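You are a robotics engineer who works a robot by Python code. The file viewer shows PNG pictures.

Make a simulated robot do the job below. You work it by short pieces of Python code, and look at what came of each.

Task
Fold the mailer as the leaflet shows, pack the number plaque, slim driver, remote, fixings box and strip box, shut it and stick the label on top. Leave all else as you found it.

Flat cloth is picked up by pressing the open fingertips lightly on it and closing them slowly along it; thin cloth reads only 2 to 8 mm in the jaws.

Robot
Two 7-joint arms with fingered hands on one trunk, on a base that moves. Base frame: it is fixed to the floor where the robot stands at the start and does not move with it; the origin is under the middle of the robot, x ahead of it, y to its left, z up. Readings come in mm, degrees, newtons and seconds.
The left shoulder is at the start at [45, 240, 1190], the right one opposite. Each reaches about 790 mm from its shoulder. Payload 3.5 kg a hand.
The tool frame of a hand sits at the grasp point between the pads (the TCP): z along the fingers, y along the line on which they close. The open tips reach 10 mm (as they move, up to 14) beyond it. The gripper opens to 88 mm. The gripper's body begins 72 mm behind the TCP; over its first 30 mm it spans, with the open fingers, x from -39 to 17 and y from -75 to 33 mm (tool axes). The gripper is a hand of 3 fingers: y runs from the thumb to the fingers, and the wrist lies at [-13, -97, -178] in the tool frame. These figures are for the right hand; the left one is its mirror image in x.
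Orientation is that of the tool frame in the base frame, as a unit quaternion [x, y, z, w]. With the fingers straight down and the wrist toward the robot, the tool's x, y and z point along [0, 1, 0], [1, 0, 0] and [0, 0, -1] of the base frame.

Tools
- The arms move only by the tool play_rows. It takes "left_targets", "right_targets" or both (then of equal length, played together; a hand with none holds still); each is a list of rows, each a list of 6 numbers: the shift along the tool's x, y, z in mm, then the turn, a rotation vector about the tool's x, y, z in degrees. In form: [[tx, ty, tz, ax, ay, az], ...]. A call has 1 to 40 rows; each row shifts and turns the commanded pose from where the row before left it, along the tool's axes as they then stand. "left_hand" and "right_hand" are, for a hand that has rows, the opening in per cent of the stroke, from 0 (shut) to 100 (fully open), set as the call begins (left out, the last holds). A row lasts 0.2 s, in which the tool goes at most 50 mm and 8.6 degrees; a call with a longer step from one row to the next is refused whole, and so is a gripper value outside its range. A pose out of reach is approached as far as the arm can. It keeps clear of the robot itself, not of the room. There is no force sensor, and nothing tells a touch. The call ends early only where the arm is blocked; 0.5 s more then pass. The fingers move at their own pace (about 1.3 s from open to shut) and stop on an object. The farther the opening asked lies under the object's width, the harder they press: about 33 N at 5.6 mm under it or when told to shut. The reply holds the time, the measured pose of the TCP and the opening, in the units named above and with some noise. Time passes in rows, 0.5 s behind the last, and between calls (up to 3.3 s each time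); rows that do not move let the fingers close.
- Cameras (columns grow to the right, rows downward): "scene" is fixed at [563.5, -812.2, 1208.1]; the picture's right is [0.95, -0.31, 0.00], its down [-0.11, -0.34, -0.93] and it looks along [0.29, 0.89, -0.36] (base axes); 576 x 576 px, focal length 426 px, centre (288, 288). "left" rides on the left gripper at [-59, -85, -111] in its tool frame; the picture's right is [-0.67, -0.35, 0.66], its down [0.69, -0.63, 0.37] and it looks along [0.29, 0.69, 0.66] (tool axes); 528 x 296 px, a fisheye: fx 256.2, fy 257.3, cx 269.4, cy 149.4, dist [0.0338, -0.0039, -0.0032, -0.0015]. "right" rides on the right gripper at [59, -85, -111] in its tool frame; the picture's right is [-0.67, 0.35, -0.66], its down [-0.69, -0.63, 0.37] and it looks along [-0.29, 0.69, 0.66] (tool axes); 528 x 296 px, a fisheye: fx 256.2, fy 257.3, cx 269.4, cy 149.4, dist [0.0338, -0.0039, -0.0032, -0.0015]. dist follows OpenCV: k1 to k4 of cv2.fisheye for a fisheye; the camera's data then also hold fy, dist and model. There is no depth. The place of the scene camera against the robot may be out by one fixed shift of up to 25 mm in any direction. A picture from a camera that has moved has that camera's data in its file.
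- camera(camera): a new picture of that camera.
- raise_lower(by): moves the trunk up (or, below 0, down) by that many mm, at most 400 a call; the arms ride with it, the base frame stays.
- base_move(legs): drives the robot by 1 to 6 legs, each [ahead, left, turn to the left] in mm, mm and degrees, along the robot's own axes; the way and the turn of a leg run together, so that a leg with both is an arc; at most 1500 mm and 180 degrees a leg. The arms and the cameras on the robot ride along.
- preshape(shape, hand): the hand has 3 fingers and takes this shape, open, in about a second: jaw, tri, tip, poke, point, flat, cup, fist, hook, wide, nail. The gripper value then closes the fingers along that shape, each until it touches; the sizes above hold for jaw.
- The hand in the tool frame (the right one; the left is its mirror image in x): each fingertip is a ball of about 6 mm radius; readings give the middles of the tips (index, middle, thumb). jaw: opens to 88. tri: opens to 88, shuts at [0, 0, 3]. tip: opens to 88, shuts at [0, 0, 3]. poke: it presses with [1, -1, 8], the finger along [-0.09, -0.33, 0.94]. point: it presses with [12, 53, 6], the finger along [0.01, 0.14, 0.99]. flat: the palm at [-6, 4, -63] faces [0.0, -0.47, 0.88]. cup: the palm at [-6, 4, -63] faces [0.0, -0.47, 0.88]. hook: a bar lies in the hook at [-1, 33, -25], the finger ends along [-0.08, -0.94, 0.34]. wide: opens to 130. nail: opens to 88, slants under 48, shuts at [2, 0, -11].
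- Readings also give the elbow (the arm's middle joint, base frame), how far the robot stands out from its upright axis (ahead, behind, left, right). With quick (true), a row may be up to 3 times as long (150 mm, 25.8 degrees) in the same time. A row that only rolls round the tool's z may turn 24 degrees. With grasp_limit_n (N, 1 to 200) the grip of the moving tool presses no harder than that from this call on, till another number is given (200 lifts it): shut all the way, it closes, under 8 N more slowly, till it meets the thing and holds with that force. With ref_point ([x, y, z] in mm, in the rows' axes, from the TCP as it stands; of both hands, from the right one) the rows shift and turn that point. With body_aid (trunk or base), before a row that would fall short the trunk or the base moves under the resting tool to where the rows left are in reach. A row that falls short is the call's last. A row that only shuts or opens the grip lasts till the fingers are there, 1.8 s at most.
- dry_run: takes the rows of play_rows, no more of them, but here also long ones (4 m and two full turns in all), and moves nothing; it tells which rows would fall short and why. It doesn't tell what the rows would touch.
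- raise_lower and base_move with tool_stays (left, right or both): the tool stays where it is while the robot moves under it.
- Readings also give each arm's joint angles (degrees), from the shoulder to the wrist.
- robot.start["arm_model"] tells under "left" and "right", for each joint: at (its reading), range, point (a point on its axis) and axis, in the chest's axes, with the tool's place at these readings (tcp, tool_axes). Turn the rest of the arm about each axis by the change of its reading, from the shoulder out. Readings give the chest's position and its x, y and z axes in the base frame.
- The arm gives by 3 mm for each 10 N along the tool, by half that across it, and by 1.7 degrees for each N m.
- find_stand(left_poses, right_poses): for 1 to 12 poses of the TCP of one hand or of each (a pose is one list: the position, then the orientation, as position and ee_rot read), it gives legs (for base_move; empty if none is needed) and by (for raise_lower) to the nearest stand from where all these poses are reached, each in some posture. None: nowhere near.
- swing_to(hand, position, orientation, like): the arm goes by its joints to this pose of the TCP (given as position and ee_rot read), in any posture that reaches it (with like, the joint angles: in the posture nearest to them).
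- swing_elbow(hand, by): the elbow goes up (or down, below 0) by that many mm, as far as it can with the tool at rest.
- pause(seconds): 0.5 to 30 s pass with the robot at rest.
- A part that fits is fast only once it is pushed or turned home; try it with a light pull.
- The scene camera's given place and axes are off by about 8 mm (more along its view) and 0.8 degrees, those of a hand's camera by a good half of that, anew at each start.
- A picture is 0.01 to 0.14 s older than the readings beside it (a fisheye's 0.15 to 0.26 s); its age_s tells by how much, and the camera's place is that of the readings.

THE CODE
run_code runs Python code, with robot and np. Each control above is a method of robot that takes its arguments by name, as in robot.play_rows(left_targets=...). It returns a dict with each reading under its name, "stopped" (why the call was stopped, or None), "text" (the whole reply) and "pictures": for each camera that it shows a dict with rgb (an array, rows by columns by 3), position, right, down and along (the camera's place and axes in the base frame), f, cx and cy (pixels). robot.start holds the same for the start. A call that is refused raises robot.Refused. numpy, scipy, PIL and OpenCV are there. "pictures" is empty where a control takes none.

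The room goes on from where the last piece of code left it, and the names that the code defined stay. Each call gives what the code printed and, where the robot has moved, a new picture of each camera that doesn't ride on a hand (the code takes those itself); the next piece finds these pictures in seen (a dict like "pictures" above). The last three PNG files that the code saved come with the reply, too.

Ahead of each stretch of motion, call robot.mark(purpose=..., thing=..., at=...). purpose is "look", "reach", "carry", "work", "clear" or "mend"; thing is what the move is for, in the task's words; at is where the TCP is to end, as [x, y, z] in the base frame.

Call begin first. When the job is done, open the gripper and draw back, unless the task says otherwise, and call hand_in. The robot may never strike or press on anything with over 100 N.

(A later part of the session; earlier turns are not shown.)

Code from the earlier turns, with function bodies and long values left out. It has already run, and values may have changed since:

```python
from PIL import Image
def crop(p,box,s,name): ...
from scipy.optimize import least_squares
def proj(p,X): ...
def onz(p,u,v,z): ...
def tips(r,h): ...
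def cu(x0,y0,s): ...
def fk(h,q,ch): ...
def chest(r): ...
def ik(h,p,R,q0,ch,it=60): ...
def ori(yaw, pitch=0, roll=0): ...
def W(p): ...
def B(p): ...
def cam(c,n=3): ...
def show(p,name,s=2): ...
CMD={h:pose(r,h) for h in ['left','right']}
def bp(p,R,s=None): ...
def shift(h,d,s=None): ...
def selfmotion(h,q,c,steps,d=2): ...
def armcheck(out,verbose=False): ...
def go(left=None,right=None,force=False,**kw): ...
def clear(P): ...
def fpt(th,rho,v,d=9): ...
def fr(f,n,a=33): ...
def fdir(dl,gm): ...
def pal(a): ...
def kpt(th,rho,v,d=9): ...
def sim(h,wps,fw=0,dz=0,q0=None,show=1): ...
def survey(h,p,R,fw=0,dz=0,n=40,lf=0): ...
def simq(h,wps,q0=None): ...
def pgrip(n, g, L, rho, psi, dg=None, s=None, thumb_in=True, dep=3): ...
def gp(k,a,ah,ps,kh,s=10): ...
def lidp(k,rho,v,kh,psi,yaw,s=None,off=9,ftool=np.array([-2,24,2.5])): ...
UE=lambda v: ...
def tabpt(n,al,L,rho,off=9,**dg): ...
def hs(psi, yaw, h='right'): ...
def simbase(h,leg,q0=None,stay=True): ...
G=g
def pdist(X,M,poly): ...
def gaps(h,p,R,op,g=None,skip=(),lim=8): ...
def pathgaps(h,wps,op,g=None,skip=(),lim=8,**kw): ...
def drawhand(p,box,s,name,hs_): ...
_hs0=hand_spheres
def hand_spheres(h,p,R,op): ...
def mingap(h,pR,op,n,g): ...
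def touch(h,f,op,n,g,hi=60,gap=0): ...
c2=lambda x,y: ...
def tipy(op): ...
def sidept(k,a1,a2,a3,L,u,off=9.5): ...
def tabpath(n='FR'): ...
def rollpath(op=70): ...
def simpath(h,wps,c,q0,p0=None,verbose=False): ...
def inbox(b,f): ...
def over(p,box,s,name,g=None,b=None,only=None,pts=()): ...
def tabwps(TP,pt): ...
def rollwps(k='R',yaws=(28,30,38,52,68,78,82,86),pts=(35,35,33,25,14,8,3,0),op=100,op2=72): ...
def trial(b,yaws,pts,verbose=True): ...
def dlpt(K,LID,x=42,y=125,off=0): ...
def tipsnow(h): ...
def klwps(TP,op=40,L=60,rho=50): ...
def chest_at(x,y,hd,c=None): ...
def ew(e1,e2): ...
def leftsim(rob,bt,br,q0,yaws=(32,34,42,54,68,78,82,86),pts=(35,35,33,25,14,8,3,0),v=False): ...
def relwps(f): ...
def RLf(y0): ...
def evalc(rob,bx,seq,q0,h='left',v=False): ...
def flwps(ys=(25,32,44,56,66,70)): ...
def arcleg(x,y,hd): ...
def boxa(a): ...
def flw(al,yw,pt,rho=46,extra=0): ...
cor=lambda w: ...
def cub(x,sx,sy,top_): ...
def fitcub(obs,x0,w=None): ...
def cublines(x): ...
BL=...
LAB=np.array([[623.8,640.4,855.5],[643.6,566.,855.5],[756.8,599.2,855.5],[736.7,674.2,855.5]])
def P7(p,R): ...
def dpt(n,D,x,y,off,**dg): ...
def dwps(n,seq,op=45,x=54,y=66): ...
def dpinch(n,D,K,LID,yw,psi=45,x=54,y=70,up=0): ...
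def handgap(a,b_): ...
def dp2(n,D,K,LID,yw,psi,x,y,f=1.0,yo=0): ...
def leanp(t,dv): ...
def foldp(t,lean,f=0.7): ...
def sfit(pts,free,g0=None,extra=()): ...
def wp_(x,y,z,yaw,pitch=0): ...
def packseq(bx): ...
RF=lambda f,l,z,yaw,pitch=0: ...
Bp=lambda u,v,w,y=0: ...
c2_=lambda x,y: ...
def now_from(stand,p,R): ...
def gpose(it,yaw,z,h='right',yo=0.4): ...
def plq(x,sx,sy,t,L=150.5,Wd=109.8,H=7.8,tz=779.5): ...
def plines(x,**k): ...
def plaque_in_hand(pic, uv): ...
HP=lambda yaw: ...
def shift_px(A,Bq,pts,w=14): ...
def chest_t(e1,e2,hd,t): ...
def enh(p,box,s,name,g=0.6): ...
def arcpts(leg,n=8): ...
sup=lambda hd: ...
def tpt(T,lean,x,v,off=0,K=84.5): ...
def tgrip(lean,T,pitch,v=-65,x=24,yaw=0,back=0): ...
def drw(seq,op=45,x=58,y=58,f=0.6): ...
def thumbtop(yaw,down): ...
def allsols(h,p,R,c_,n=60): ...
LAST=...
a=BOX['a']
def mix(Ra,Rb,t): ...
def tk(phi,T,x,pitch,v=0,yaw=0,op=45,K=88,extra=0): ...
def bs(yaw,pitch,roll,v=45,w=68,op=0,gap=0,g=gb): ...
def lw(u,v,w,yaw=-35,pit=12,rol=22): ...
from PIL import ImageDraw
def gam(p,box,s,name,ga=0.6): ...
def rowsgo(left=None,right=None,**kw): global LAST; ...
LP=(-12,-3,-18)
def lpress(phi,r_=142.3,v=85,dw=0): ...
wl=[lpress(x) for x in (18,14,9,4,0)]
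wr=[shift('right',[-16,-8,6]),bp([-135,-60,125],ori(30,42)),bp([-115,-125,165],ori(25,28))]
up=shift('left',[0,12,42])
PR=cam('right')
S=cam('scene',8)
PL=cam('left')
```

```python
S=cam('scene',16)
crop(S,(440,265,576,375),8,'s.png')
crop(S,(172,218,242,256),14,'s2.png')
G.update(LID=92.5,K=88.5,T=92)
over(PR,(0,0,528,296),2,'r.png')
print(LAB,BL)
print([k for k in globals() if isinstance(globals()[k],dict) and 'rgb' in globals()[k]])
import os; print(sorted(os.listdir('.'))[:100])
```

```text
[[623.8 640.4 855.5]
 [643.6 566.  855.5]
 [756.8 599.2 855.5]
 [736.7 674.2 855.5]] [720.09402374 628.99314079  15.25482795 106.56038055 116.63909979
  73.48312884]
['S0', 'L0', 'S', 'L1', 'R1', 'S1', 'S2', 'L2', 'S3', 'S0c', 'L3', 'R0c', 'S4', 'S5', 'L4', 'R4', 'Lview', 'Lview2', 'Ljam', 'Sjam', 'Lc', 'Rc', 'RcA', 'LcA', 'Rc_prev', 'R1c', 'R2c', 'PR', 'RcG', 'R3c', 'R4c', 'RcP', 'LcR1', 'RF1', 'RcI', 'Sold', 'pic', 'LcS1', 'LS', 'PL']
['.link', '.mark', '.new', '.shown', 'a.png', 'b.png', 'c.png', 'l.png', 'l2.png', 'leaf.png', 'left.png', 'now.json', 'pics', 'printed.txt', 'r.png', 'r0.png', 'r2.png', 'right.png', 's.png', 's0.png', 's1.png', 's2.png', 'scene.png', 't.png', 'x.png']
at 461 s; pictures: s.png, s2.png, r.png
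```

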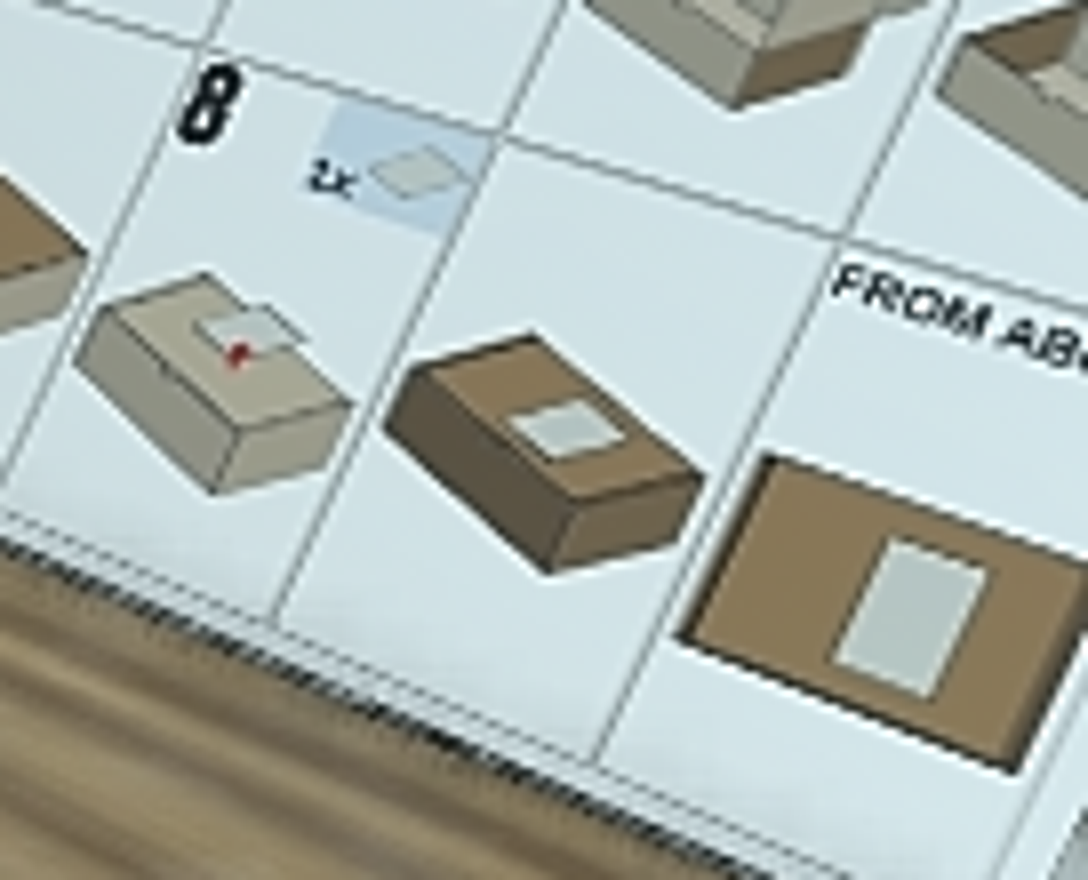

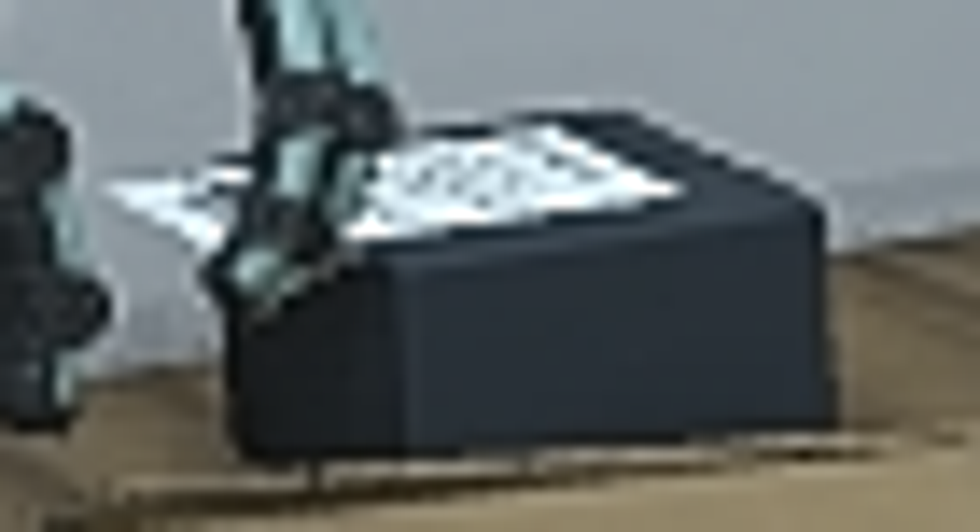

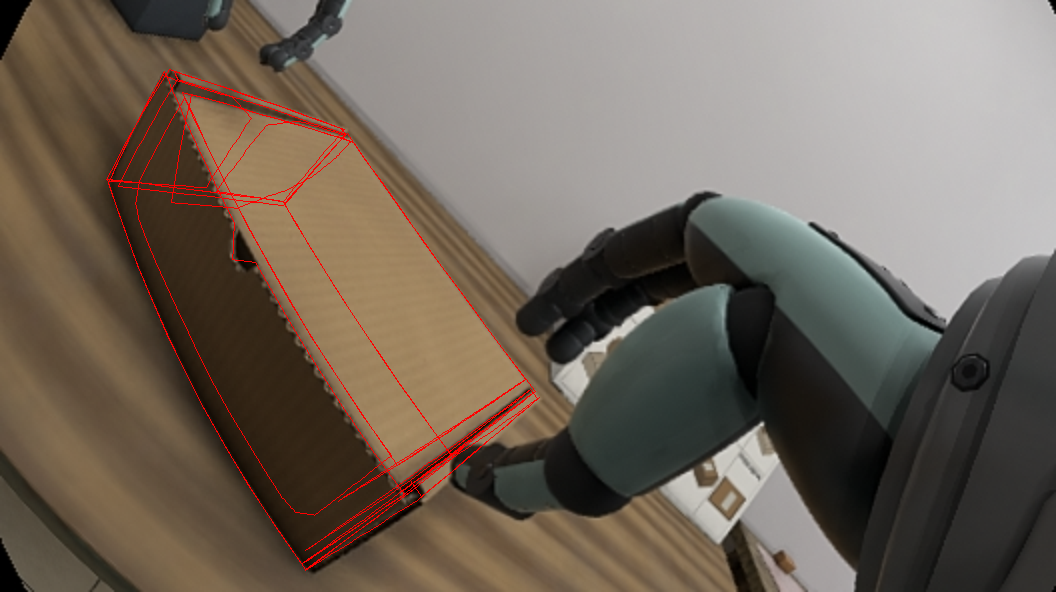

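```python
for s in _hs0('left',np.zeros(3),np.eye(3),0): print(np.round(s[0]),s[1],s[2])
```

```text
[-10.  20. -66.] 9.0 index1
[ -9.  23. -56.] 8.75 index1
[ -9.  26. -47.] 8.5 index1
[ -8.  28. -38.] 8.25 index1
[ -8.  31. -28.] 8.0 index1
[ -8.  31. -28.] 8.0 index2
[ -7.  27. -22.] 7.666666666666667 index2
[ -6.  22. -15.] 7.333333333333333 index2
[-5. 18. -9.] 7.0 index2
[-5. 18. -9.] 7.0 index3
[-5. 12. -3.] 6.75 index3
[-5.  6.  3.] 6.5 index3
[-10.  20. -66.] 12.0 palm
[ -9.   7. -76.] 13.000000000000002 palm
[ -8.  -6. -86.] 14.0 palm
[ -8. -19. -95.] 15.0 palm
[  -7.  -32. -105.] 16.0 palm
[  -6.  -45. -115.] 17.0 palm
[ 10.  20. -66.] 9.0 middle1
[ 10.  23. -56.] 8.75 middle1
[ 10.  26. -47.] 8.5 middle1
[ 10.  28. -38.] 8.25 middle1
[ 10.  31. -28.] 8.0 middle1
[ 10.  31. -28.] 8.0 middle2
[  9.  27. -22.] 7.666666666666667 middle2
[  9.  22. -15.] 7.333333333333333 middle2
[ 9. 18. -9.] 7.0 middle2
[ 9. 18. -9.] 7.0 middle3
[ 9. 12. -3.] 6.75 middle3
[9. 6. 3.] 6.5 middle3
[ 10.  20. -66.] 12.0 palm
[ 11.   7. -76.] 13.000000000000002 palm
[ 12.  -6. -86.] 14.0 palm
[ 12. -19. -95.] 15.0 palm
[  13.  -32. -105.] 16.0 palm
[  14.  -45. -115.] 17.0 palm
[  0. -30. -78.] 15.0 thumb1
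[  0. -30. -66.] 13.666666666666668 thumb1
[  0. -31. -54.] 12.333333333333334 thumb1
[  0. -31. -42.] 11.0 thumb1
[  0. -31. -42.] 9.0 thumb2
[  0. -26. -33.] 8.833333333333334 thumb2
[  0. -21. -23.] 8.666666666666666 thumb2
[  0. -16. -14.] 8.5 thumb2
[  0. -16. -14.] 8.5 thumb3
[  0. -12.  -6.] 7.75 thumb3
[ 0. -7.  3.] 7.0 thumb3
[  10.  -72. -142.] 42.0 wrist
[  13.  -97. -178.] 50.0 wrist
[ -20.  -85. -135.] 10.0 camera
[ -40.  -85. -123.] 16.0 camera
[ -59.  -85. -111.] 22.0 camera
at 461 s; pictures: none, as the robot has not moved
```

```python
c=chest(LAST); qL=np.array(LAST['left_joint angles'],float)
eL=np.array([np.cos(np.radians(16.3)),np.sin(np.radians(16.3)),0]); nL=np.array([-eL[1],eL[0],0])
edge=(LAB[0]+LAB[1])/2
def lpose(f=0,l=0,z=0,yaw=16.3,pit=60): 
    R=ori(yaw,pit); return (edge+eL*(14+f)+nL*l+[0,0,z]-R@np.array([1,0,3.]),R)
def summ(name,w,c_):
    so=allsols('left',w[0],w[1],c_,80); so=[(q,P) for q,P in so]
    print(name,len(so))
    so.sort(key=lambda s:s[1][3][2])
    seenq=[]
    for q,P in so:
        if any(np.abs(q-x).max()<22 for x in seenq): continue
        seenq.append(q); print('   ',q.round(),P[3].round(),'wall',clear(P[3])[1].round())
summ('pick',lpose(),c)
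summ('place',bp([-46,-14,112],ori(0,65)),c)
summ('place-20',bp([-46,-14,112],ori(-20,65)),c)
print(robot.start['arm_model']['left']['range'])
```

```text
pick 48
    [ 13.   7.  32.  49. -50.  48.  20.] [ 263.  406. 1019.] wall [207.]
    [ 10.  15.  14.  48. -22.  44.  10.] [ 246.  432. 1022.] wall [177.]
    [ 19.   1.  53.  49. -78.  57.  26.] [ 290.  382. 1023.] wall [239.]
    [  20.   -0.   58.   49.  128.  -58. -122.] [ 296.  378. 1024.] wall [244.]
    [  10.   19.    4.   48. -163.  -44. -155.] [ 240.  449. 1027.] wall [159.]
    [  26.   -3.   73.   49. -100.   66.   27.] [ 319.  368. 1033.] wall [261.]
    [10. 24. -7. 48. 10. 45. -6.] [ 237.  466. 1034.] wall [141.]
    [  10.   25.  -11.   48. -140.  -46. -165.] [ 237.  473. 1037.] wall [135.]
    [  34.   -4.   94.   49.  102.  -77. -114.] [ 348.  366. 1048.] wall [273.]
    [ 12.  31. -26.  48.  35.  51. -18.] [ 240.  495. 1050.] wall [115.]
    [ 22.  42. -63.  49.  67.  68. -31.] [ 270.  533. 1087.] wall [89.]
    [  49.    4.  136.   49.   75.  -97. -114.] [ 398.  392. 1089.] wall [263.]
    [  27.   44.  -77.   49.  -61.  -75. -171.] [ 287.  540. 1100.] wall [88.]
    [  37.   44. -101.   49.   91.   87.  -34.] [ 319.  541. 1119.] wall [98.]
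    [  51.   34. -146.   49.    5. -104. -144.] [ 380.  507. 1136.] wall [149.]
place 43
    [  -4.   -1.  -33.   74. -141.  -42.  160.] [ 185.  315. 1002.] wall [267.]
    [ -5.  -3. -31.  74.  13.  41. -39.] [ 183.  309. 1003.] wall [272.]
    [   4.    8.  -48.   74. -110.  -52.  148.] [ 213.  365. 1004.] wall [230.]
    [  5.   9. -50.  74.  44.  53. -61.] [ 216.  368. 1004.] wall [227.]
    [-10. -15. -16.  74. -23.  40. -15.] [ 174.  252. 1014.] wall [323.]
    [ 15.  15. -66.  75. -84. -68. 146.] [ 258.  405. 1017.] wall [206.]
    [ -11.  -20.   -8.   73.  162.  -42. -164.] [ 176.  227. 1023.] wall [348.]
    [ 27.  19. -84.  75.  71.  86. -79.] [ 313.  425. 1042.] wall [205.]
    [ 33.  19. -93.  75. -49. -94. 155.] [ 337.  426. 1055.] wall [212.]
    [  47.   16. -113.   75.  -20. -114.  171.] [ 394.  409. 1091.] wall [247.]
    [  57.    9. -129.   74.    6. -130. -171.] [ 430.  375. 1120.] wall [291.]
    [  66.   -1. -146.   74.   37. -143. -149.] [ 452.  323. 1146.] wall [346.]
place-20 55
    [ -2.   2. -25.  75. -28.  38.   9.] [ 192.  341. 1001.] wall [245.]
    [  -5.   -7.  -13.   74.  148.  -44. -135.] [ 187.  298. 1004.] wall [284.]
    [ -5.  -7. -13.  75. -55.  44.  22.] [ 187.  298. 1004.] wall [284.]
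    [   2.   10.  -36.   75. -163.  -37. -169.] [ 205.  378. 1005.] wall [214.]
    [  4.  13. -41.  75.   9.  38. -16.] [ 214.  394. 1008.] wall [202.]
    [ -6. -20.   5.  74. -85.  58.  29.] [ 198.  239. 1019.] wall [343.]
    [  11.   19.  -53.   75. -127.  -44.  171.] [ 238.  425. 1019.] wall [181.]
    [  -6.  -22.    8.   74.  124.  -60. -118.] [ 201.  232. 1022.] wall [351.]
    [ 12.  20. -56.  75.  35.  45. -34.] [ 245.  431. 1022.] wall [177.]
    [ 28.  27. -81.  76.  60.  65. -52.] [ 310.  465. 1057.] wall [167.]
    [ 30.  27. -85.  76. -80. -68. 164.] [ 321.  466. 1063.] wall [169.]
    [  60.   16. -134.   75.  -20. -113. -171.] [ 437.  410. 1139.] wall [260.]
[[-66.0, 170.0], [-23.0, 147.0], [-147.0, 147.0], [2.0, 144.0], [-164.0, 164.0], [-164.0, 164.0], [-172.0, 172.0]]
at 461 s; pictures: none, as the robot has not moved
```

```python
pre=lpose(f=-55,z=18,pit=57)
qT,e,P=ik('left',pre[0],pre[1],[10,20,3,52,-5,44,2],c); print(qT.round(),e,P[3].round())
p_fk,R_fk,_,_=fk('left',qL,c); dp0=CMD['left'][0]-p_fk; print(dp0.round(1))
def jpath(h,q0,q1,n,c,ease=None):
    o=[]
    for t in np.linspace(0,1,n+1)[1:]:
        tt=np.array([t]*7) if ease is None else ease(t)
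        p,R,P,_=fk(h,q0+(q1-q0)*tt,c); o.append((p,R,P))
    return o
jp=jpath('left',qL,qT,12,c)
for p,R,P in jp:
    print(p.round(),B(p).round(),'z-axis',R[:,2].round(2),'wrist',P[5].round(),gaps('left',p,R,38,lim=25))
wp=[(p,R) for p,R,P in jp[:-1]]+[pre]
go(left=wp,dry=True)
```

```text
[-5. 19.  4. 72. -1. 30.  6.] 0.18223639506020164 [ 161.  437. 1018.]
[ 2.1  1.1 -2.1]
[626. 329. 919.] [-55. 124. 137.] z-axis [-0.01 -0.32 -0.95] wrist [ 535.  414. 1079.] []
[646. 350. 915.] [-36. 147. 133.] z-axis [ 0.11 -0.33 -0.94] wrist [ 533.  428. 1064.] []
[662. 375. 912.] [-22. 172. 130.] z-axis [ 0.23 -0.32 -0.92] wrist [ 528.  442. 1049.] []
[673. 403. 909.] [-12. 201. 127.] z-axis [ 0.34 -0.29 -0.9 ] wrist [ 522.  457. 1033.] []
[679. 432. 905.] [ -8. 230. 123.] z-axis [ 0.44 -0.24 -0.87] wrist [ 514.  471. 1016.] []
[680. 461. 902.] [ -9. 259. 120.] z-axis [ 0.53 -0.18 -0.83] wrist [503. 484. 999.] []
[676. 489. 898.] [-15. 287. 116.] z-axis [ 0.6  -0.1  -0.79] wrist [490. 497. 981.] []
[667. 516. 894.] [-26. 313. 112.] z-axis [ 0.67 -0.03 -0.75] wrist [476. 509. 963.] []
[653. 540. 890.] [-41. 336. 108.] z-axis [ 0.71  0.05 -0.7 ] wrist [459. 520. 945.] []
[636. 560. 886.] [-60. 356. 104.] z-axis [ 0.75  0.12 -0.65] wrist [439. 530. 926.] []
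[615. 577. 881.] [-81. 371.  99.] z-axis [ 0.78  0.18 -0.6 ] wrist [418. 539. 908.] []
[592. 590. 875.] [-105.  383.   93.] z-axis [ 0.8   0.24 -0.54] wrist [395. 545. 891.] []
left: cab 782/701 wall 116/118 elbow zmin 1025 wrist zmin 891 end elb [ 158.  454. 1025.] q [-5. 23. -2. 72. 12. 31. -3.] e 0.0
DRY 11 every row is in reach
left fingertips at the last pose, as now bent (base frame): [[606.0, 589.0, 893.0], [602.0, 602.0, 892.0], [581.0, 587.0, 856.0]]
at 461 s; pictures: scene
```

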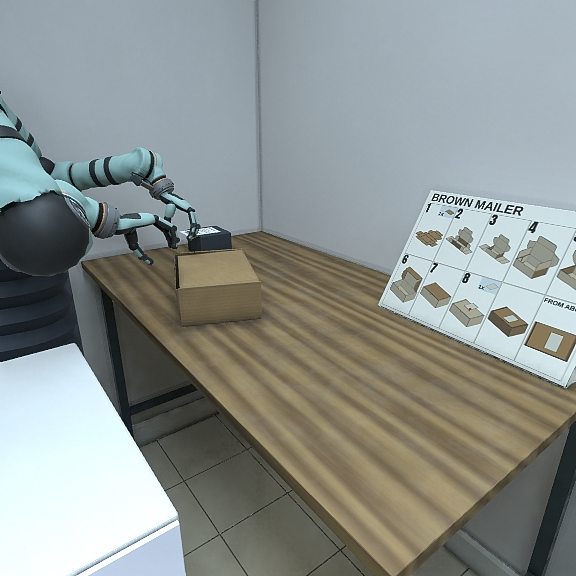

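```python
pre=lpose(f=-48,z=40,pit=55)
qT,e,P=ik('left',pre[0],pre[1],[0,20,3,70,-2,30,4],c); print(qT.round(),e,P[3].round())
ease=lambda t:np.array([t**0.8,t,t,t**1.6,t,t,t])
jp=jpath('left',qL,qT,12,c,ease)
wp=[]
for i,(p,R,P) in enumerate(jp):
    t=(i+1)/12; wp.append((p+dp0*(1-t),R))
    print(p.round(),B(p).round(),'z-axis',R[:,2].round(2),'wrist',P[5].round(),gaps('left',p,R,38,lim=25))
wp[-1]=pre
res=simpath('left',wp,c,qL,verbose=True)
go(left=wp,dry=True,step=30,astep=6)
# the rest of the job, dry
grasp=lpose(); pull=lpose(f=-70,z=25); 
c1=(np.array([585,450,925.]),ori(10,60)); c2=(W([-60,80,165]),ori(a,60)); c3=(W([-46,-14,150]),ori(a,60)); c4=(W([-46,-14,112]),ori(a,72))
res=simpath('left',wp+[grasp,pull,c1,c2,c3,c4],c,qL)
for x in res[-6:]: print(x[0].round(),x[1].round(),x[2].round(),round(x[3],1))
go(left=wp+[grasp,pull,c1,c2,c3,c4],dry=True,step=40)
```

```text
[-6. 20.  4. 79.  2. 21.  9.] 0.02102588150165849 [ 155.  443. 1021.]
[616. 323. 919.] [-65. 117. 137.] z-axis [-0.02 -0.32 -0.95] wrist [ 527.  410. 1079.] []
[632. 339. 921.] [-50. 134. 139.] z-axis [ 0.1  -0.34 -0.93] wrist [ 520.  421. 1069.] []
[646. 359. 923.] [-37. 156. 141.] z-axis [ 0.22 -0.34 -0.92] wrist [ 515.  433. 1058.] []
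[658. 384. 925.] [-27. 181. 143.] z-axis [ 0.33 -0.31 -0.89] wrist [ 508.  446. 1047.] []
[666. 411. 926.] [-21. 209. 144.] z-axis [ 0.44 -0.27 -0.86] wrist [ 501.  459. 1034.] []
[669. 440. 926.] [-19. 238. 144.] z-axis [ 0.53 -0.21 -0.82] wrist [ 492.  472. 1021.] []
[668. 470. 925.] [-22. 267. 143.] z-axis [ 0.6  -0.14 -0.79] wrist [ 482.  486. 1006.] []
[662. 499. 922.] [-30. 296. 140.] z-axis [ 0.67 -0.06 -0.74] wrist [471. 500. 990.] []
[652. 526. 918.] [-42. 323. 136.] z-axis [ 0.71  0.02 -0.7 ] wrist [457. 513. 974.] []
[637. 551. 913.] [-57. 347. 131.] z-axis [ 0.75  0.09 -0.66] wrist [441. 526. 956.] []
[620. 573. 906.] [-76. 368. 124.] z-axis [ 0.77  0.17 -0.61] wrist [423. 537. 938.] []
[599. 592. 897.] [-98. 385. 115.] z-axis [ 0.79  0.23 -0.57] wrist [402. 548. 920.] []
   [ 15.  32. -25. 102.  63. -67.  33.] [ 256.  499. 1056.] [807. 700. 115.] 0.0
   [ 13.  30. -22. 101.  57. -59.  30.] [ 244.  493. 1050.] [803. 707. 117.] 0.0
   [ 10.  29. -19. 100.  52. -51.  28.] [ 234.  487. 1044.] [799. 715. 119.] 0.0
   [  8.  28. -16.  98.  47. -43.  25.] [ 224.  481. 1039.] [795. 725. 121.] 0.0
   [  6.  27. -14.  96.  42. -35.  22.] [ 215.  475. 1035.] [792. 735. 123.] 0.0
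   [  5.  26. -11.  94.  37. -28.  19.] [ 206.  470. 1032.] [789. 746. 126.] 0.0
   [  3.  25.  -8.  92.  33. -20.  16.] [ 198.  465. 1029.] [787. 757. 128.] 0.0
   [  1.  24.  -6.  90.  28. -11.  13.] [ 189.  461. 1027.] [785. 769. 130.] 0.0
   [-1. 23. -4. 87. 25. -3.  9.] [ 180.  458. 1026.] [785. 780. 130.] 0.0
   [-2. 23. -2. 85. 21.  5.  6.] [ 171.  457. 1025.] [786. 792. 129.] 0.0
   [-4. 23. -1. 82. 18. 13.  2.] [ 162.  456. 1025.] [787. 804. 127.] 0.0
   [-6. 23.  0. 79. 14. 21. -1.] [ 152.  455. 1026.] [789. 816. 118.] 0.0
left: cab 785/701 wall 116/118 elbow zmin 1025 wrist zmin 920 end elb [ 152.  455. 1026.] q [-6. 23.  0. 79. 14. 21. -1.] e 0.0
DRY 14 every row is in reach
left fingertips at the last pose, as now bent (base frame): [[614.0, 591.0, 914.0], [609.0, 605.0, 913.0], [587.0, 589.0, 878.0]]
[10. 23. -5. 49.  7. 45. -4.] [ 237.  463. 1033.] [774. 827. 118.] 0.3
[-7. 23. -1. 74. 11. 35. -5.] [ 145.  449. 1025.] [774. 822. 117.] 0.3
[-15.  12.  -6.  96.  10.  21. -10.] [ 112.  382. 1012.] [735. 708. 117.] 0.0
[-12.   4. -20.  99.   6.  14. -14.] [ 136.  338. 1005.] [685. 589. 180.] 0.0
[-13. -10. -24.  89.  -1.  20. -24.] [ 153.  266. 1011.] [612. 494. 229.] 0.0
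[ -4.  -8. -24.  65.  -8.  54. -30.] [ 194.  288. 1006.] [612. 494. 296.] 0.1
left: cab 613/494 wall 116/116 elbow zmin 1005 wrist zmin 857 end elb [ 194.  288. 1006.] q [ -4.  -8. -24.  65.  -8.  54. -30.] e 0.2
DRY 28 every row is in reach
left fingertips at the last pose, as now bent (base frame): [[635.0, 185.0, 914.0], [636.0, 199.0, 913.0], [621.0, 191.0, 872.0]]
at 461 s; pictures: scene
```

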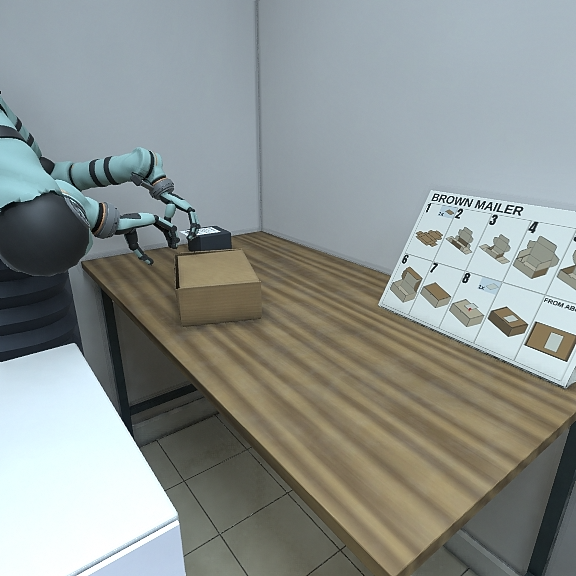

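```python
robot.mark(purpose='reach',thing='label',at=[float(x) for x in grasp[0]])
r=go(left=wp[:7],step=32,astep=6.5)
print(clear(np.array(r['left_elbow'])))
def lover(p,name,box=(0,0,528,296),s=2,L=None,ga=0.8):
    im=Image.fromarray(p['rgb']).crop(box); im=im.resize((int(im.width*s),int(im.height*s)),Image.BICUBIC)
    im=Image.fromarray(np.clip((np.array(im)/255.)**ga*255,0,255).astype(np.uint8)); d=ImageDraw.Draw(im); L=LAB if L is None else L
    for i in range(4):
        pts=[proj(p,L[i]+(L[(i+1)%4]-L[i])*t) for t in np.linspace(0,1,9)]
        d.line([((x-box[0]+.5)*s,(y-box[1]+.5)*s) for x,y in pts],fill='red')
    im.save(name)
PLa=cam('left',5); lover(PLa,'l.png'); print(PLa['position'])
PR=cam('right'); show(PR,'r.png')
```

```text
left B [-23.2 268.2 142.8] err [-1.8  0.3  1.2] aerr 0.4 w 31.7 q [2, 25, -8, 94, 32, -20, 17] elb [195.0, 465.0, 1029.0]
   tipsB [[-3.7, 268.8, 154.3], [-6.2, 282.4, 150.4], [-39.5, 262.2, 127.9]]
t 462.6 stopped None chest [190.9, 95.5, 1302.2]
(array([787.2822105]), array([128.91108573]))
[545.94641581 412.05097071 980.43146466]
at 463 s; pictures: scene, l.png, r.png
```

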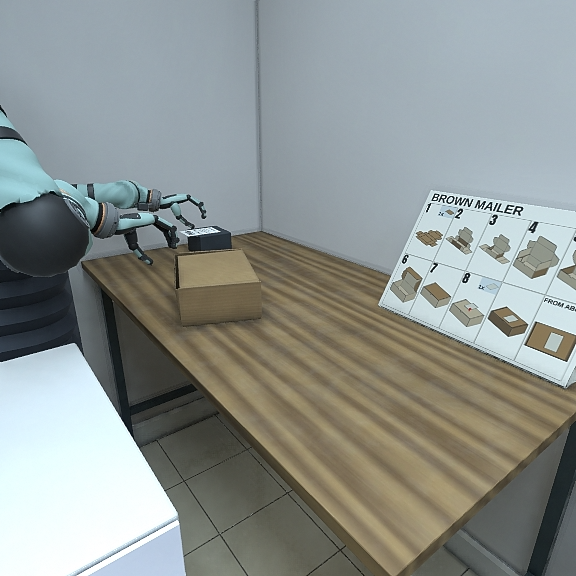

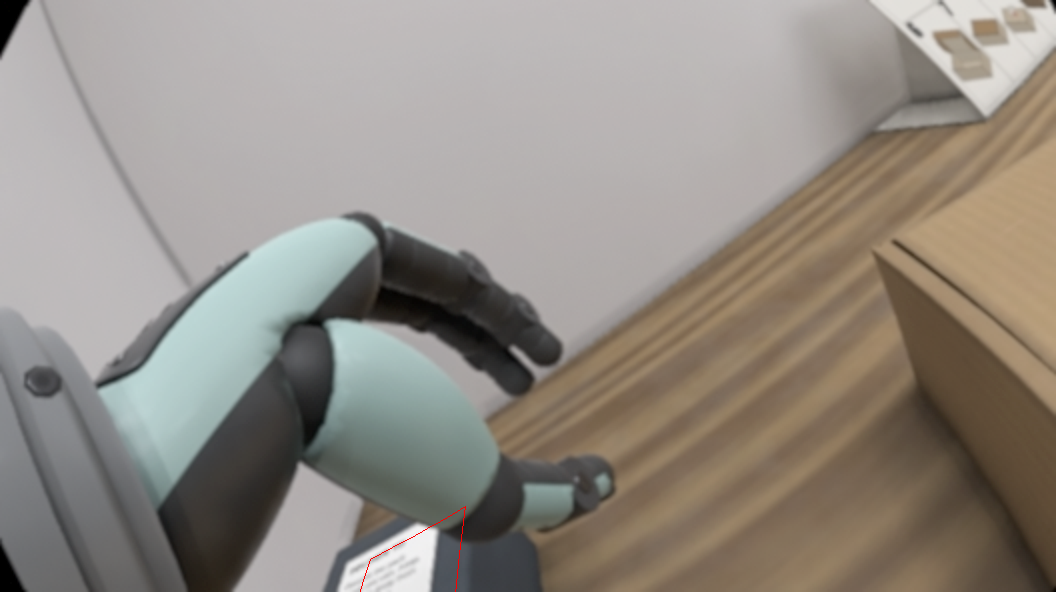

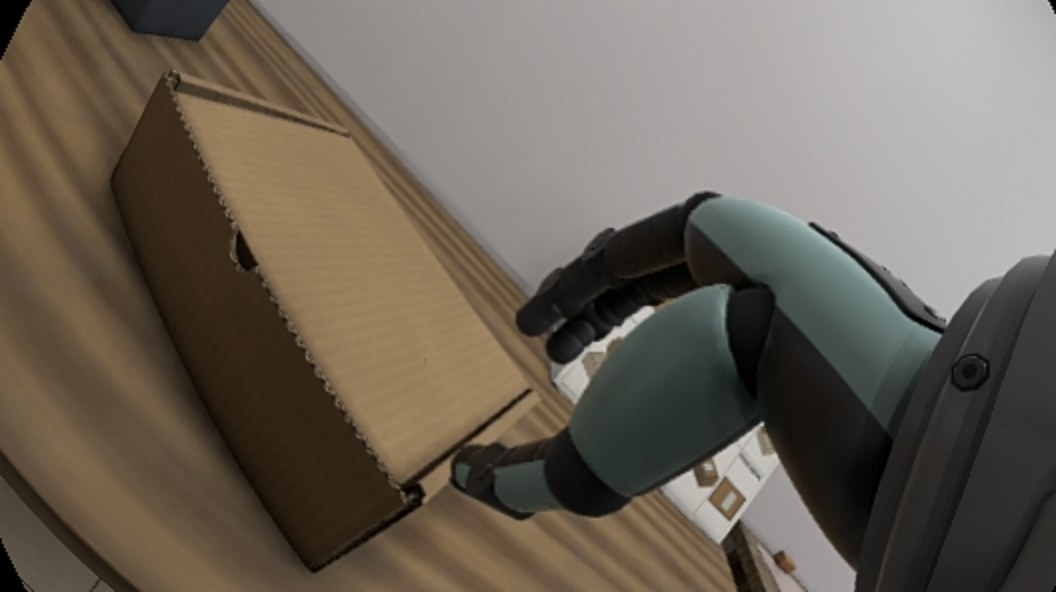

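```python
r=go(left=wp[7:],step=30,astep=6)
print(clear(np.array(r['left_elbow'])))
PLb=cam('left',6); lover(PLb,'l.png'); print(PLb['position'])
S=cam('scene',8); lover(S,'s.png',(150,195,250,265),10)
```

```text
left B [-99.8 385.7 116.2] err [-1.6  0.5  1. ] aerr 0.3 w 31.7 q [-6, 24, 1, 80, 14, 21, 0] elb [147.0, 457.0, 1024.0]
   tipsB [[-84.1, 386.2, 132.4], [-89.2, 399.6, 131.8], [-110.4, 382.0, 96.3]]
t 464.2 stopped None chest [191.1, 95.4, 1302.2]
(array([794.68617421]), array([121.00450982]))
[486.31560672 499.94023576 899.52624826]
at 464 s; pictures: scene, l.png, s.png
```

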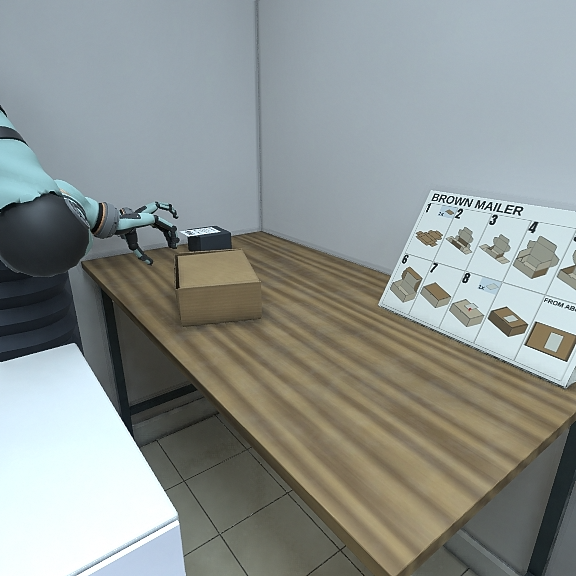

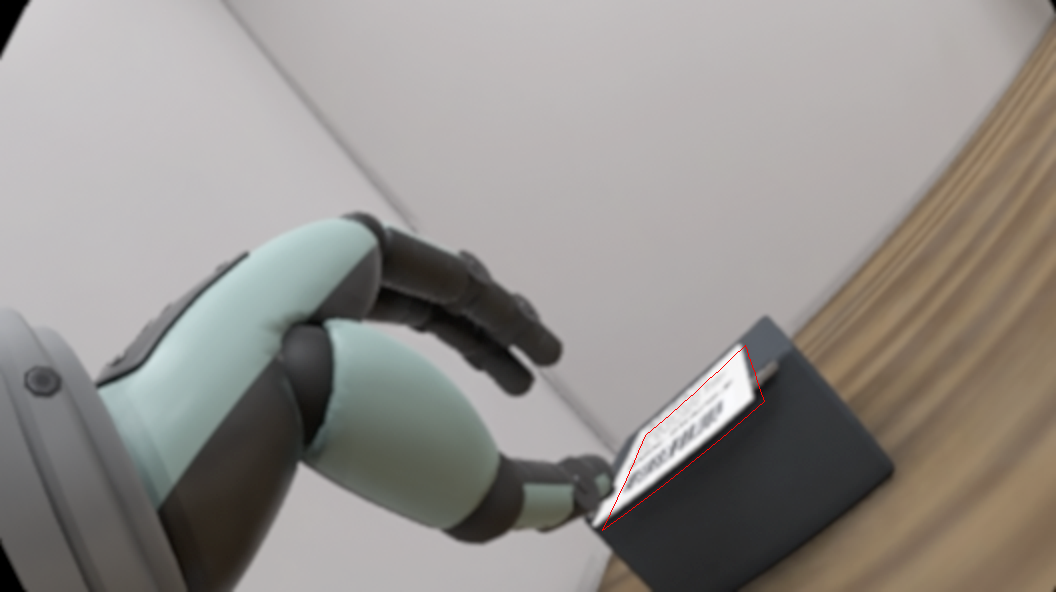

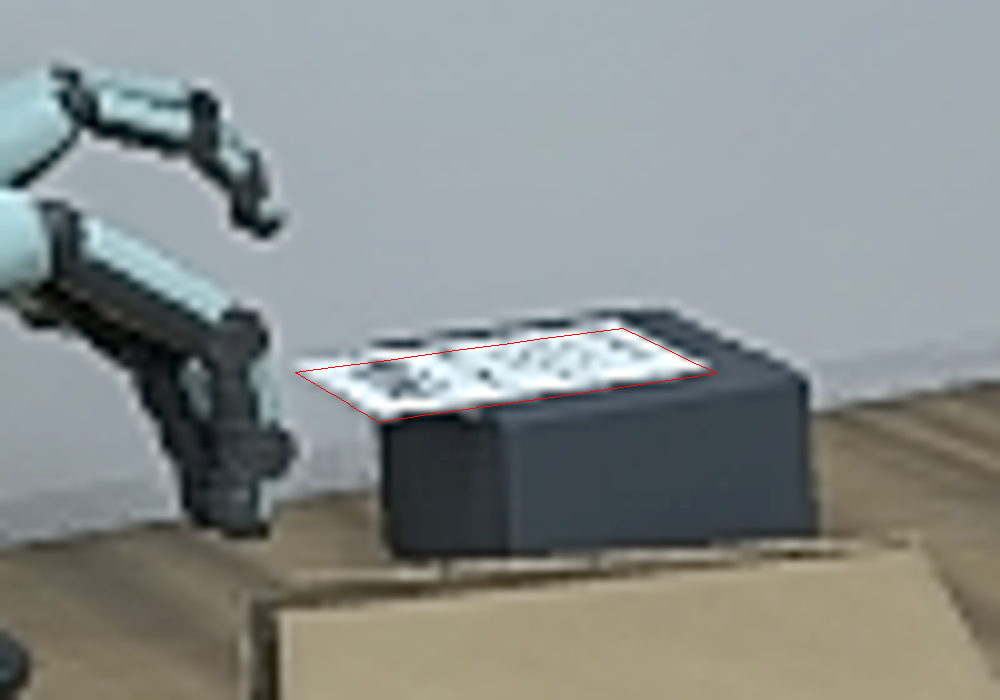

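```python
crop(PLb,(280,150,400,280),8,'l.png'); crop(PLa,(155,240,275,296),8,'l2.png'); crop(S,(172,218,242,256),14,'s.png')
```

```text
at 464 s; pictures: l.png, l2.png, s.png
```

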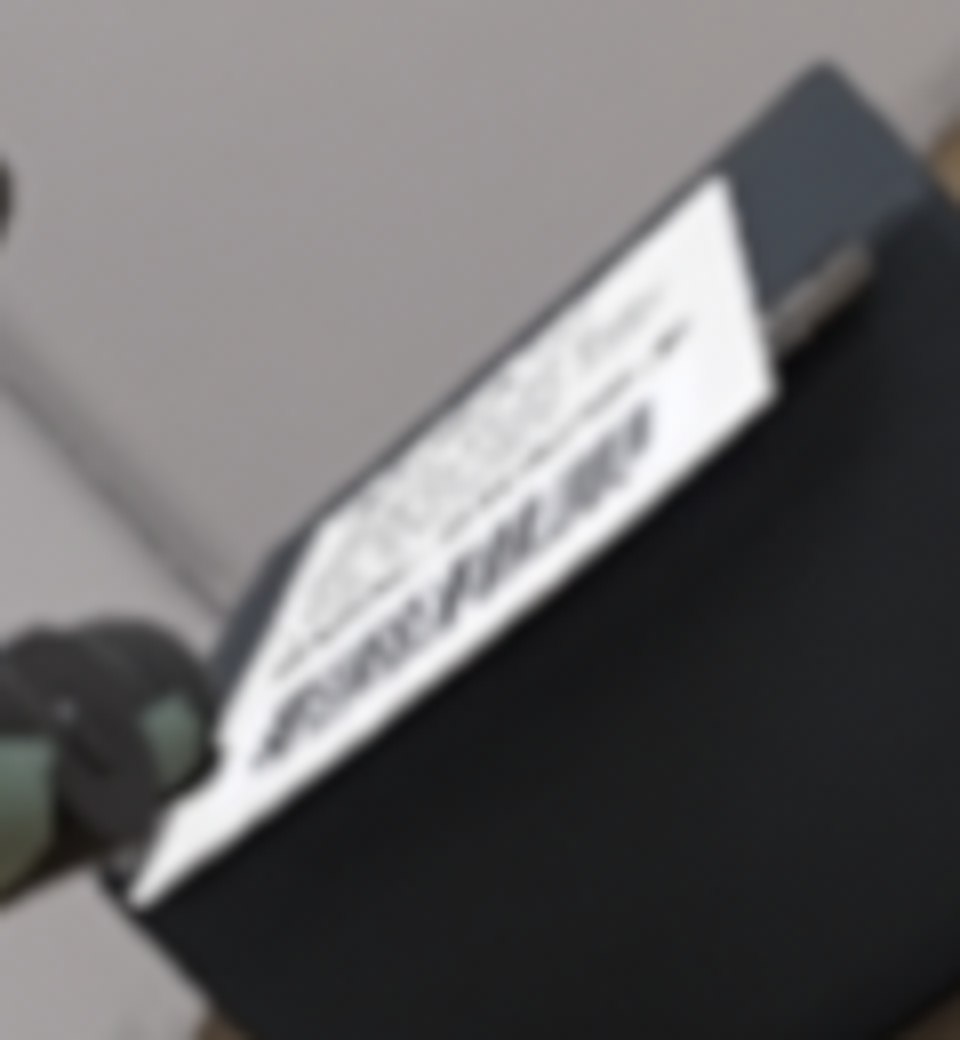

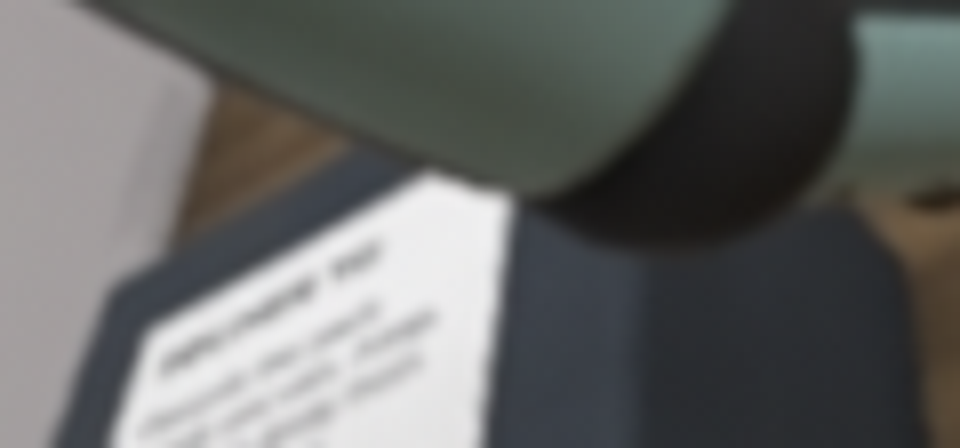

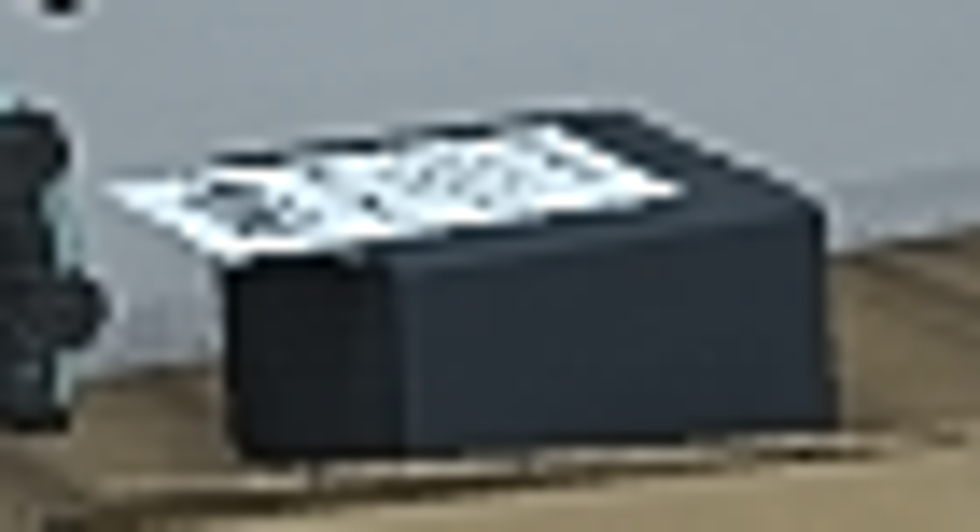

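```python
cb=cu(280,150,8); ca=cu(155,240,8); c_s=cu(172,218,14)
def labc(x):
    e=np.array([np.cos(np.radians(x[3])),np.sin(np.radians(x[3])),0]); n=np.array([-e[1],e[0],0]); c0=np.array(x[:3])
    return np.array([c0+n*x[5]/2,c0-n*x[5]/2,c0-n*x[5]/2+e*x[4],c0+n*x[5]/2+e*x[4]])
ob=[(PLb,0,cb(130,912),1),(PLb,1,cb(780,396),1),(PLb,2,cb(722,170),1),(PLb,3,cb(322,518),1),(PLa,3,ca(145,328),.4)]
os_=[(S,0,c_s(95,186),1),(S,1,c_s(225,266),1),(S,2,c_s(692,190),1),(S,3,c_s(556,124),1)]
for O in (ob+os_,ob):
    def rs(x):
        L=labc(x); return np.r_[np.concatenate([(np.array(proj(p,L[i]))-uv)*w_ for p,i,uv,w_ in O]),(x[4]-119)*0.15,(x[5]-78)*0.3]
    o=least_squares(rs,[634,603,855.5,16.3,118,77.5]); print(o.x.round(1),o.fun.round(1))
    if O is not ob: xs=o.x
LAB2=labc(xs); print(LAB2.round(1))
# peel bar end and block corner on the label's plane
for nm,uv in (('bar',cb(868,250)),('blockfront',cb(925,185))): 
    X=onz(PLb,*uv,xs[2]-2); e=np.array([np.cos(np.radians(xs[3])),np.sin(np.radians(xs[3])),0]); print(nm,X.round(),((X-xs[:3])@e).round(1))
lover(PLb,'l.png',(240,130,460,296),5,L=LAB2)
```

```text
[633.9 605.6 857.9  16.  117.5  77.8] [-0.   0.4 -0.4 -0.7 -0.1  0.1  0.2  1.4  3.8 -0.9 -0.  -0.4 -0.5 -1.2
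 -0.2 -0.5 -0.2 -0.3 -0.2 -0. ]
[628.4 601.7 859.5  16.1 115.5  75.2] [-0.3  0.6 -0.4 -0.8 -0.4 -0.2  0.2  0.9  3.6 -0.  -0.5 -0.8]
[[623.2 643.  857.9]
 [644.7 568.2 857.9]
 [757.6 600.6 857.9]
 [736.1 675.4 857.9]]
bar [672. 563. 856.] 25.2
blockfront [678. 557. 856.] 28.7
at 464 s; pictures: l.png
```

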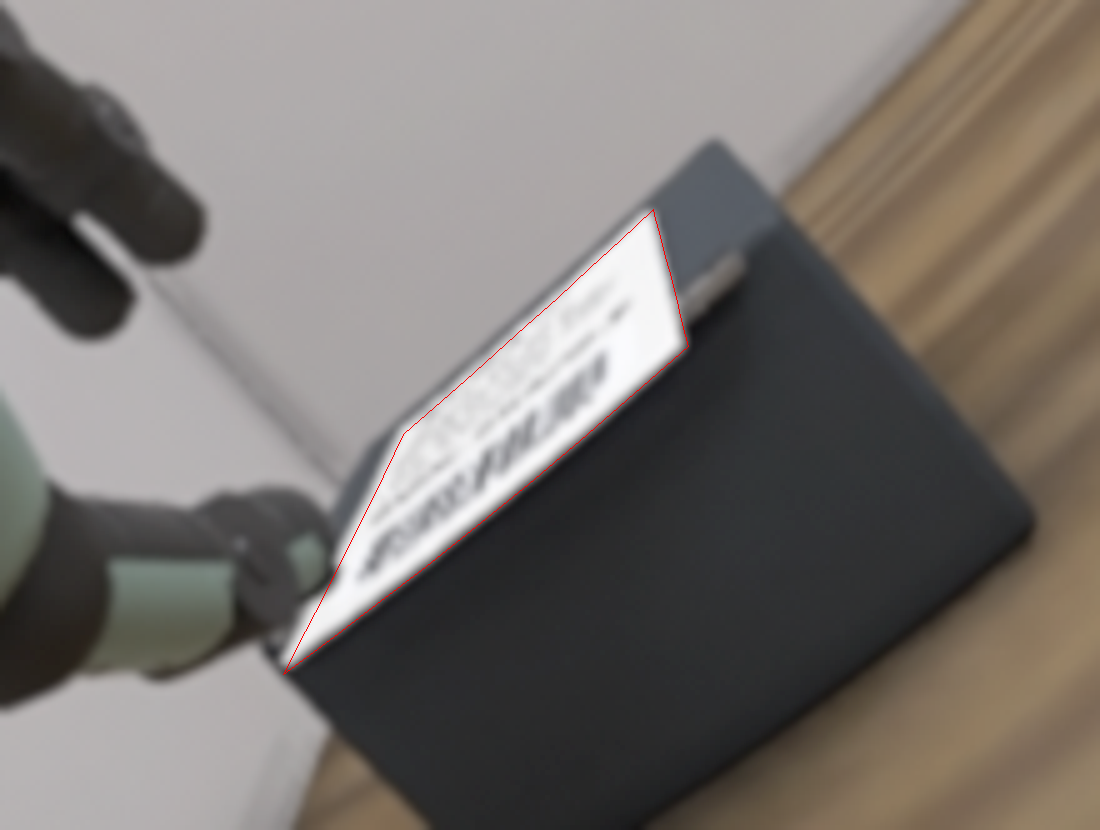

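```python
LAB=LAB2; edge=np.array(xs[:3]); eL=np.array([np.cos(np.radians(16)),np.sin(np.radians(16)),0]); nL=np.array([-eL[1],eL[0],0])
def lpose(f=0,l=0,z=0,yaw=16,pit=62):
    R=ori(yaw,pit); return (edge+eL*(12+f)+nL*l+[0,0,z]-R@np.array([1,-0.5,3.]),R)
w=[lpose(f=-30,z=5,pit=60),lpose(f=1,z=-1)]
go(left=w,dry=True)
r=go(left=w,step=18)
PLc=cam('left',6); lover(PLc,'l.png',(200,110,420,296),5); S=cam('scene',8); lover(S,'s.png',(150,195,250,265),10)
print(tips(r,'left').round(1),[(round((t-edge)@eL,1),round((t-edge)@nL,1),round(t[2]-edge[2],1)) for t in tips(r,'left')],PLc['position'])
```

```text
left: cab 773/827 wall 125/116 elbow zmin 1025 wrist zmin 857 end elb [ 242.  463. 1033.] q [11. 23. -5. 46.  5. 49. -4.] e 0.3
DRY 2 every row is in reach
left fingertips at the last pose, as now bent (base frame): [[657.0, 606.0, 878.0], [653.0, 620.0, 877.0], [634.0, 605.0, 839.0]]
left B [-57.4 403.8  77.8] err [-3.5  0.2  1. ] aerr 0.1 w 31.7 q [9, 23, -4, 48, 5, 48, -4] elb [237.0, 462.0, 1032.0]
   tipsB [[-43.7, 403.5, 95.8], [-48.6, 417.0, 95.1], [-65.5, 400.9, 56.7]]
t 465.6 stopped None chest [191.3, 95.4, 1302.2]
[[654.5 607.  877.8]
 [650.4 620.6 877.1]
 [632.6 605.6 838.7]] [(np.float64(20.2), np.float64(-4.4), np.float64(19.9)), (np.float64(20.0), np.float64(9.9), np.float64(19.2)), (np.float64(-1.2), np.float64(0.4), np.float64(-19.3))] [531.21900921 514.22738397 844.61002365]
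at 466 s; pictures: scene, l.png, s.png
```

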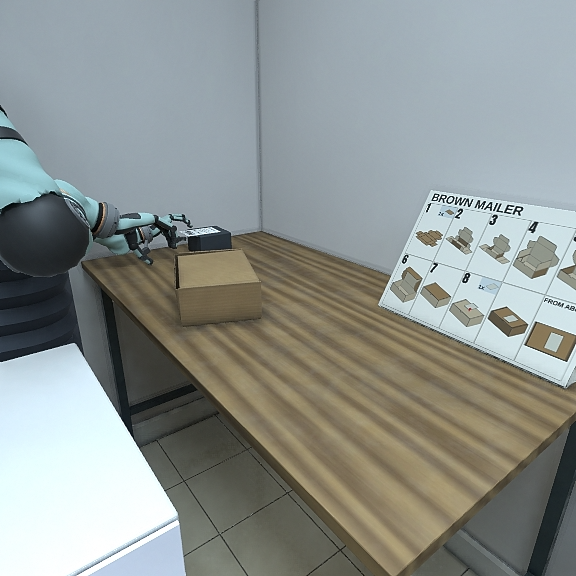

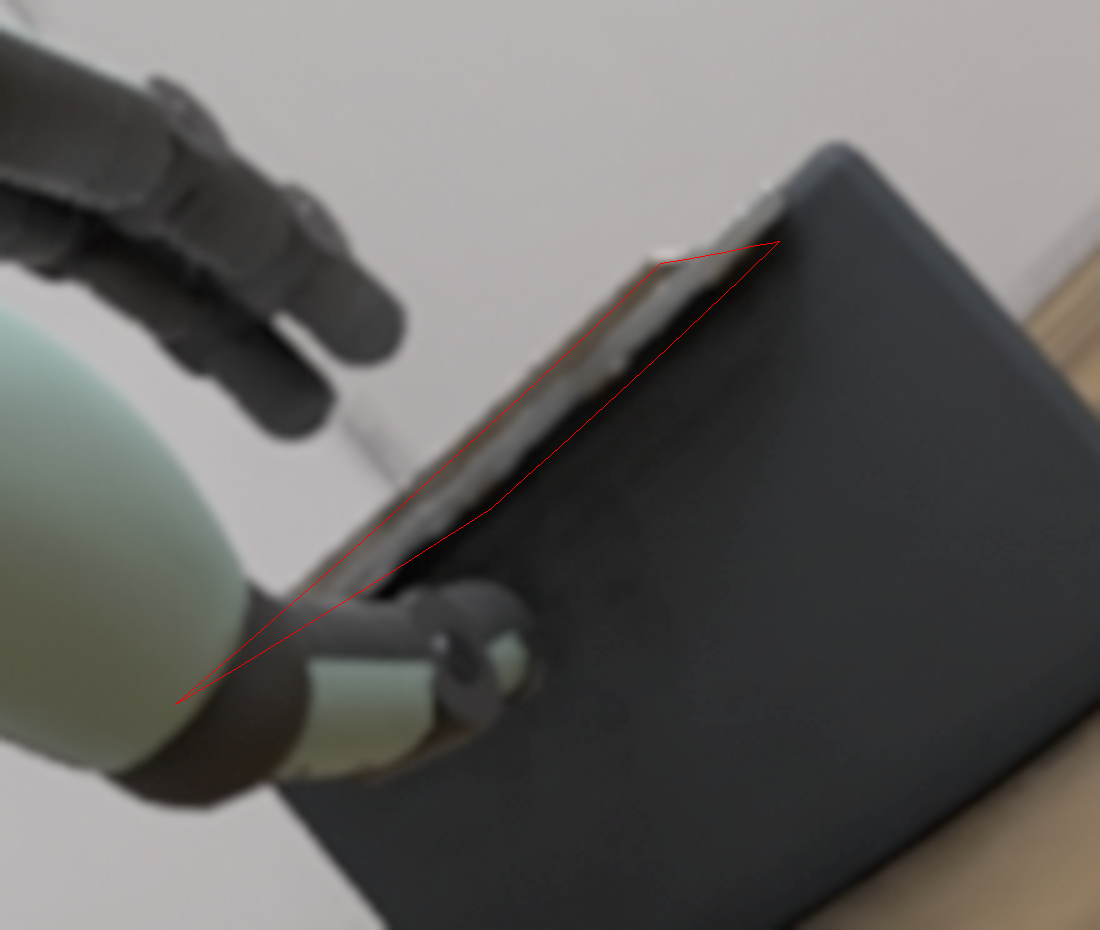

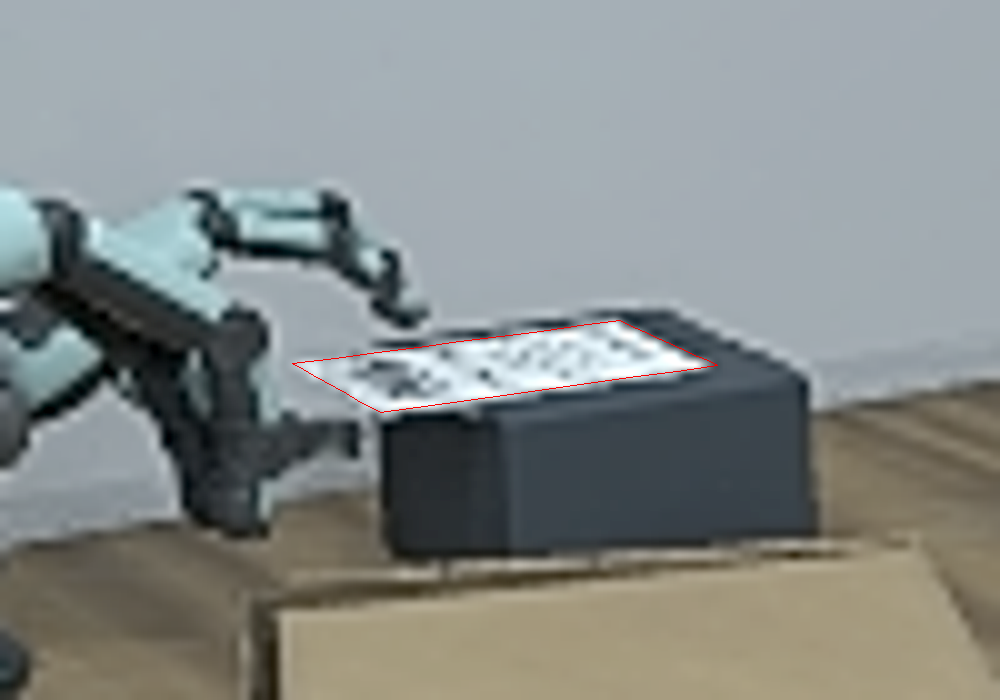

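```python
cc=cu(200,110,5)
def tri(O):
    o=least_squares(lambda X:np.concatenate([np.array(proj(p,X))-uv for p,uv in O]),edge); return o.x,o.fun
for nm,O in (('bar',[(PLb,cb(866,250)),(PLc,cc(780,196)),(S,c_s(352,258))]),('corner',[(PLb,cb(780,396)),(PLc,cc(657,252)),(S,c_s(225,266))])):
    X,f_=tri(O); print(nm,round((X-edge)@eL,1),round((X-edge)@nL,1),round(X[2]-edge[2],1),f_.round(1))
```

```text
bar 25.9 -50.6 -1.9 [-0.5  0.1  0.5 -0.1 -0.4 -0.4]
corner -2.0 -39.6 0.3 [ 0.3 -0.9 -0.   0.7 -1.1 -1.2]
at 466 s; pictures: none, as the robot has not moved
```

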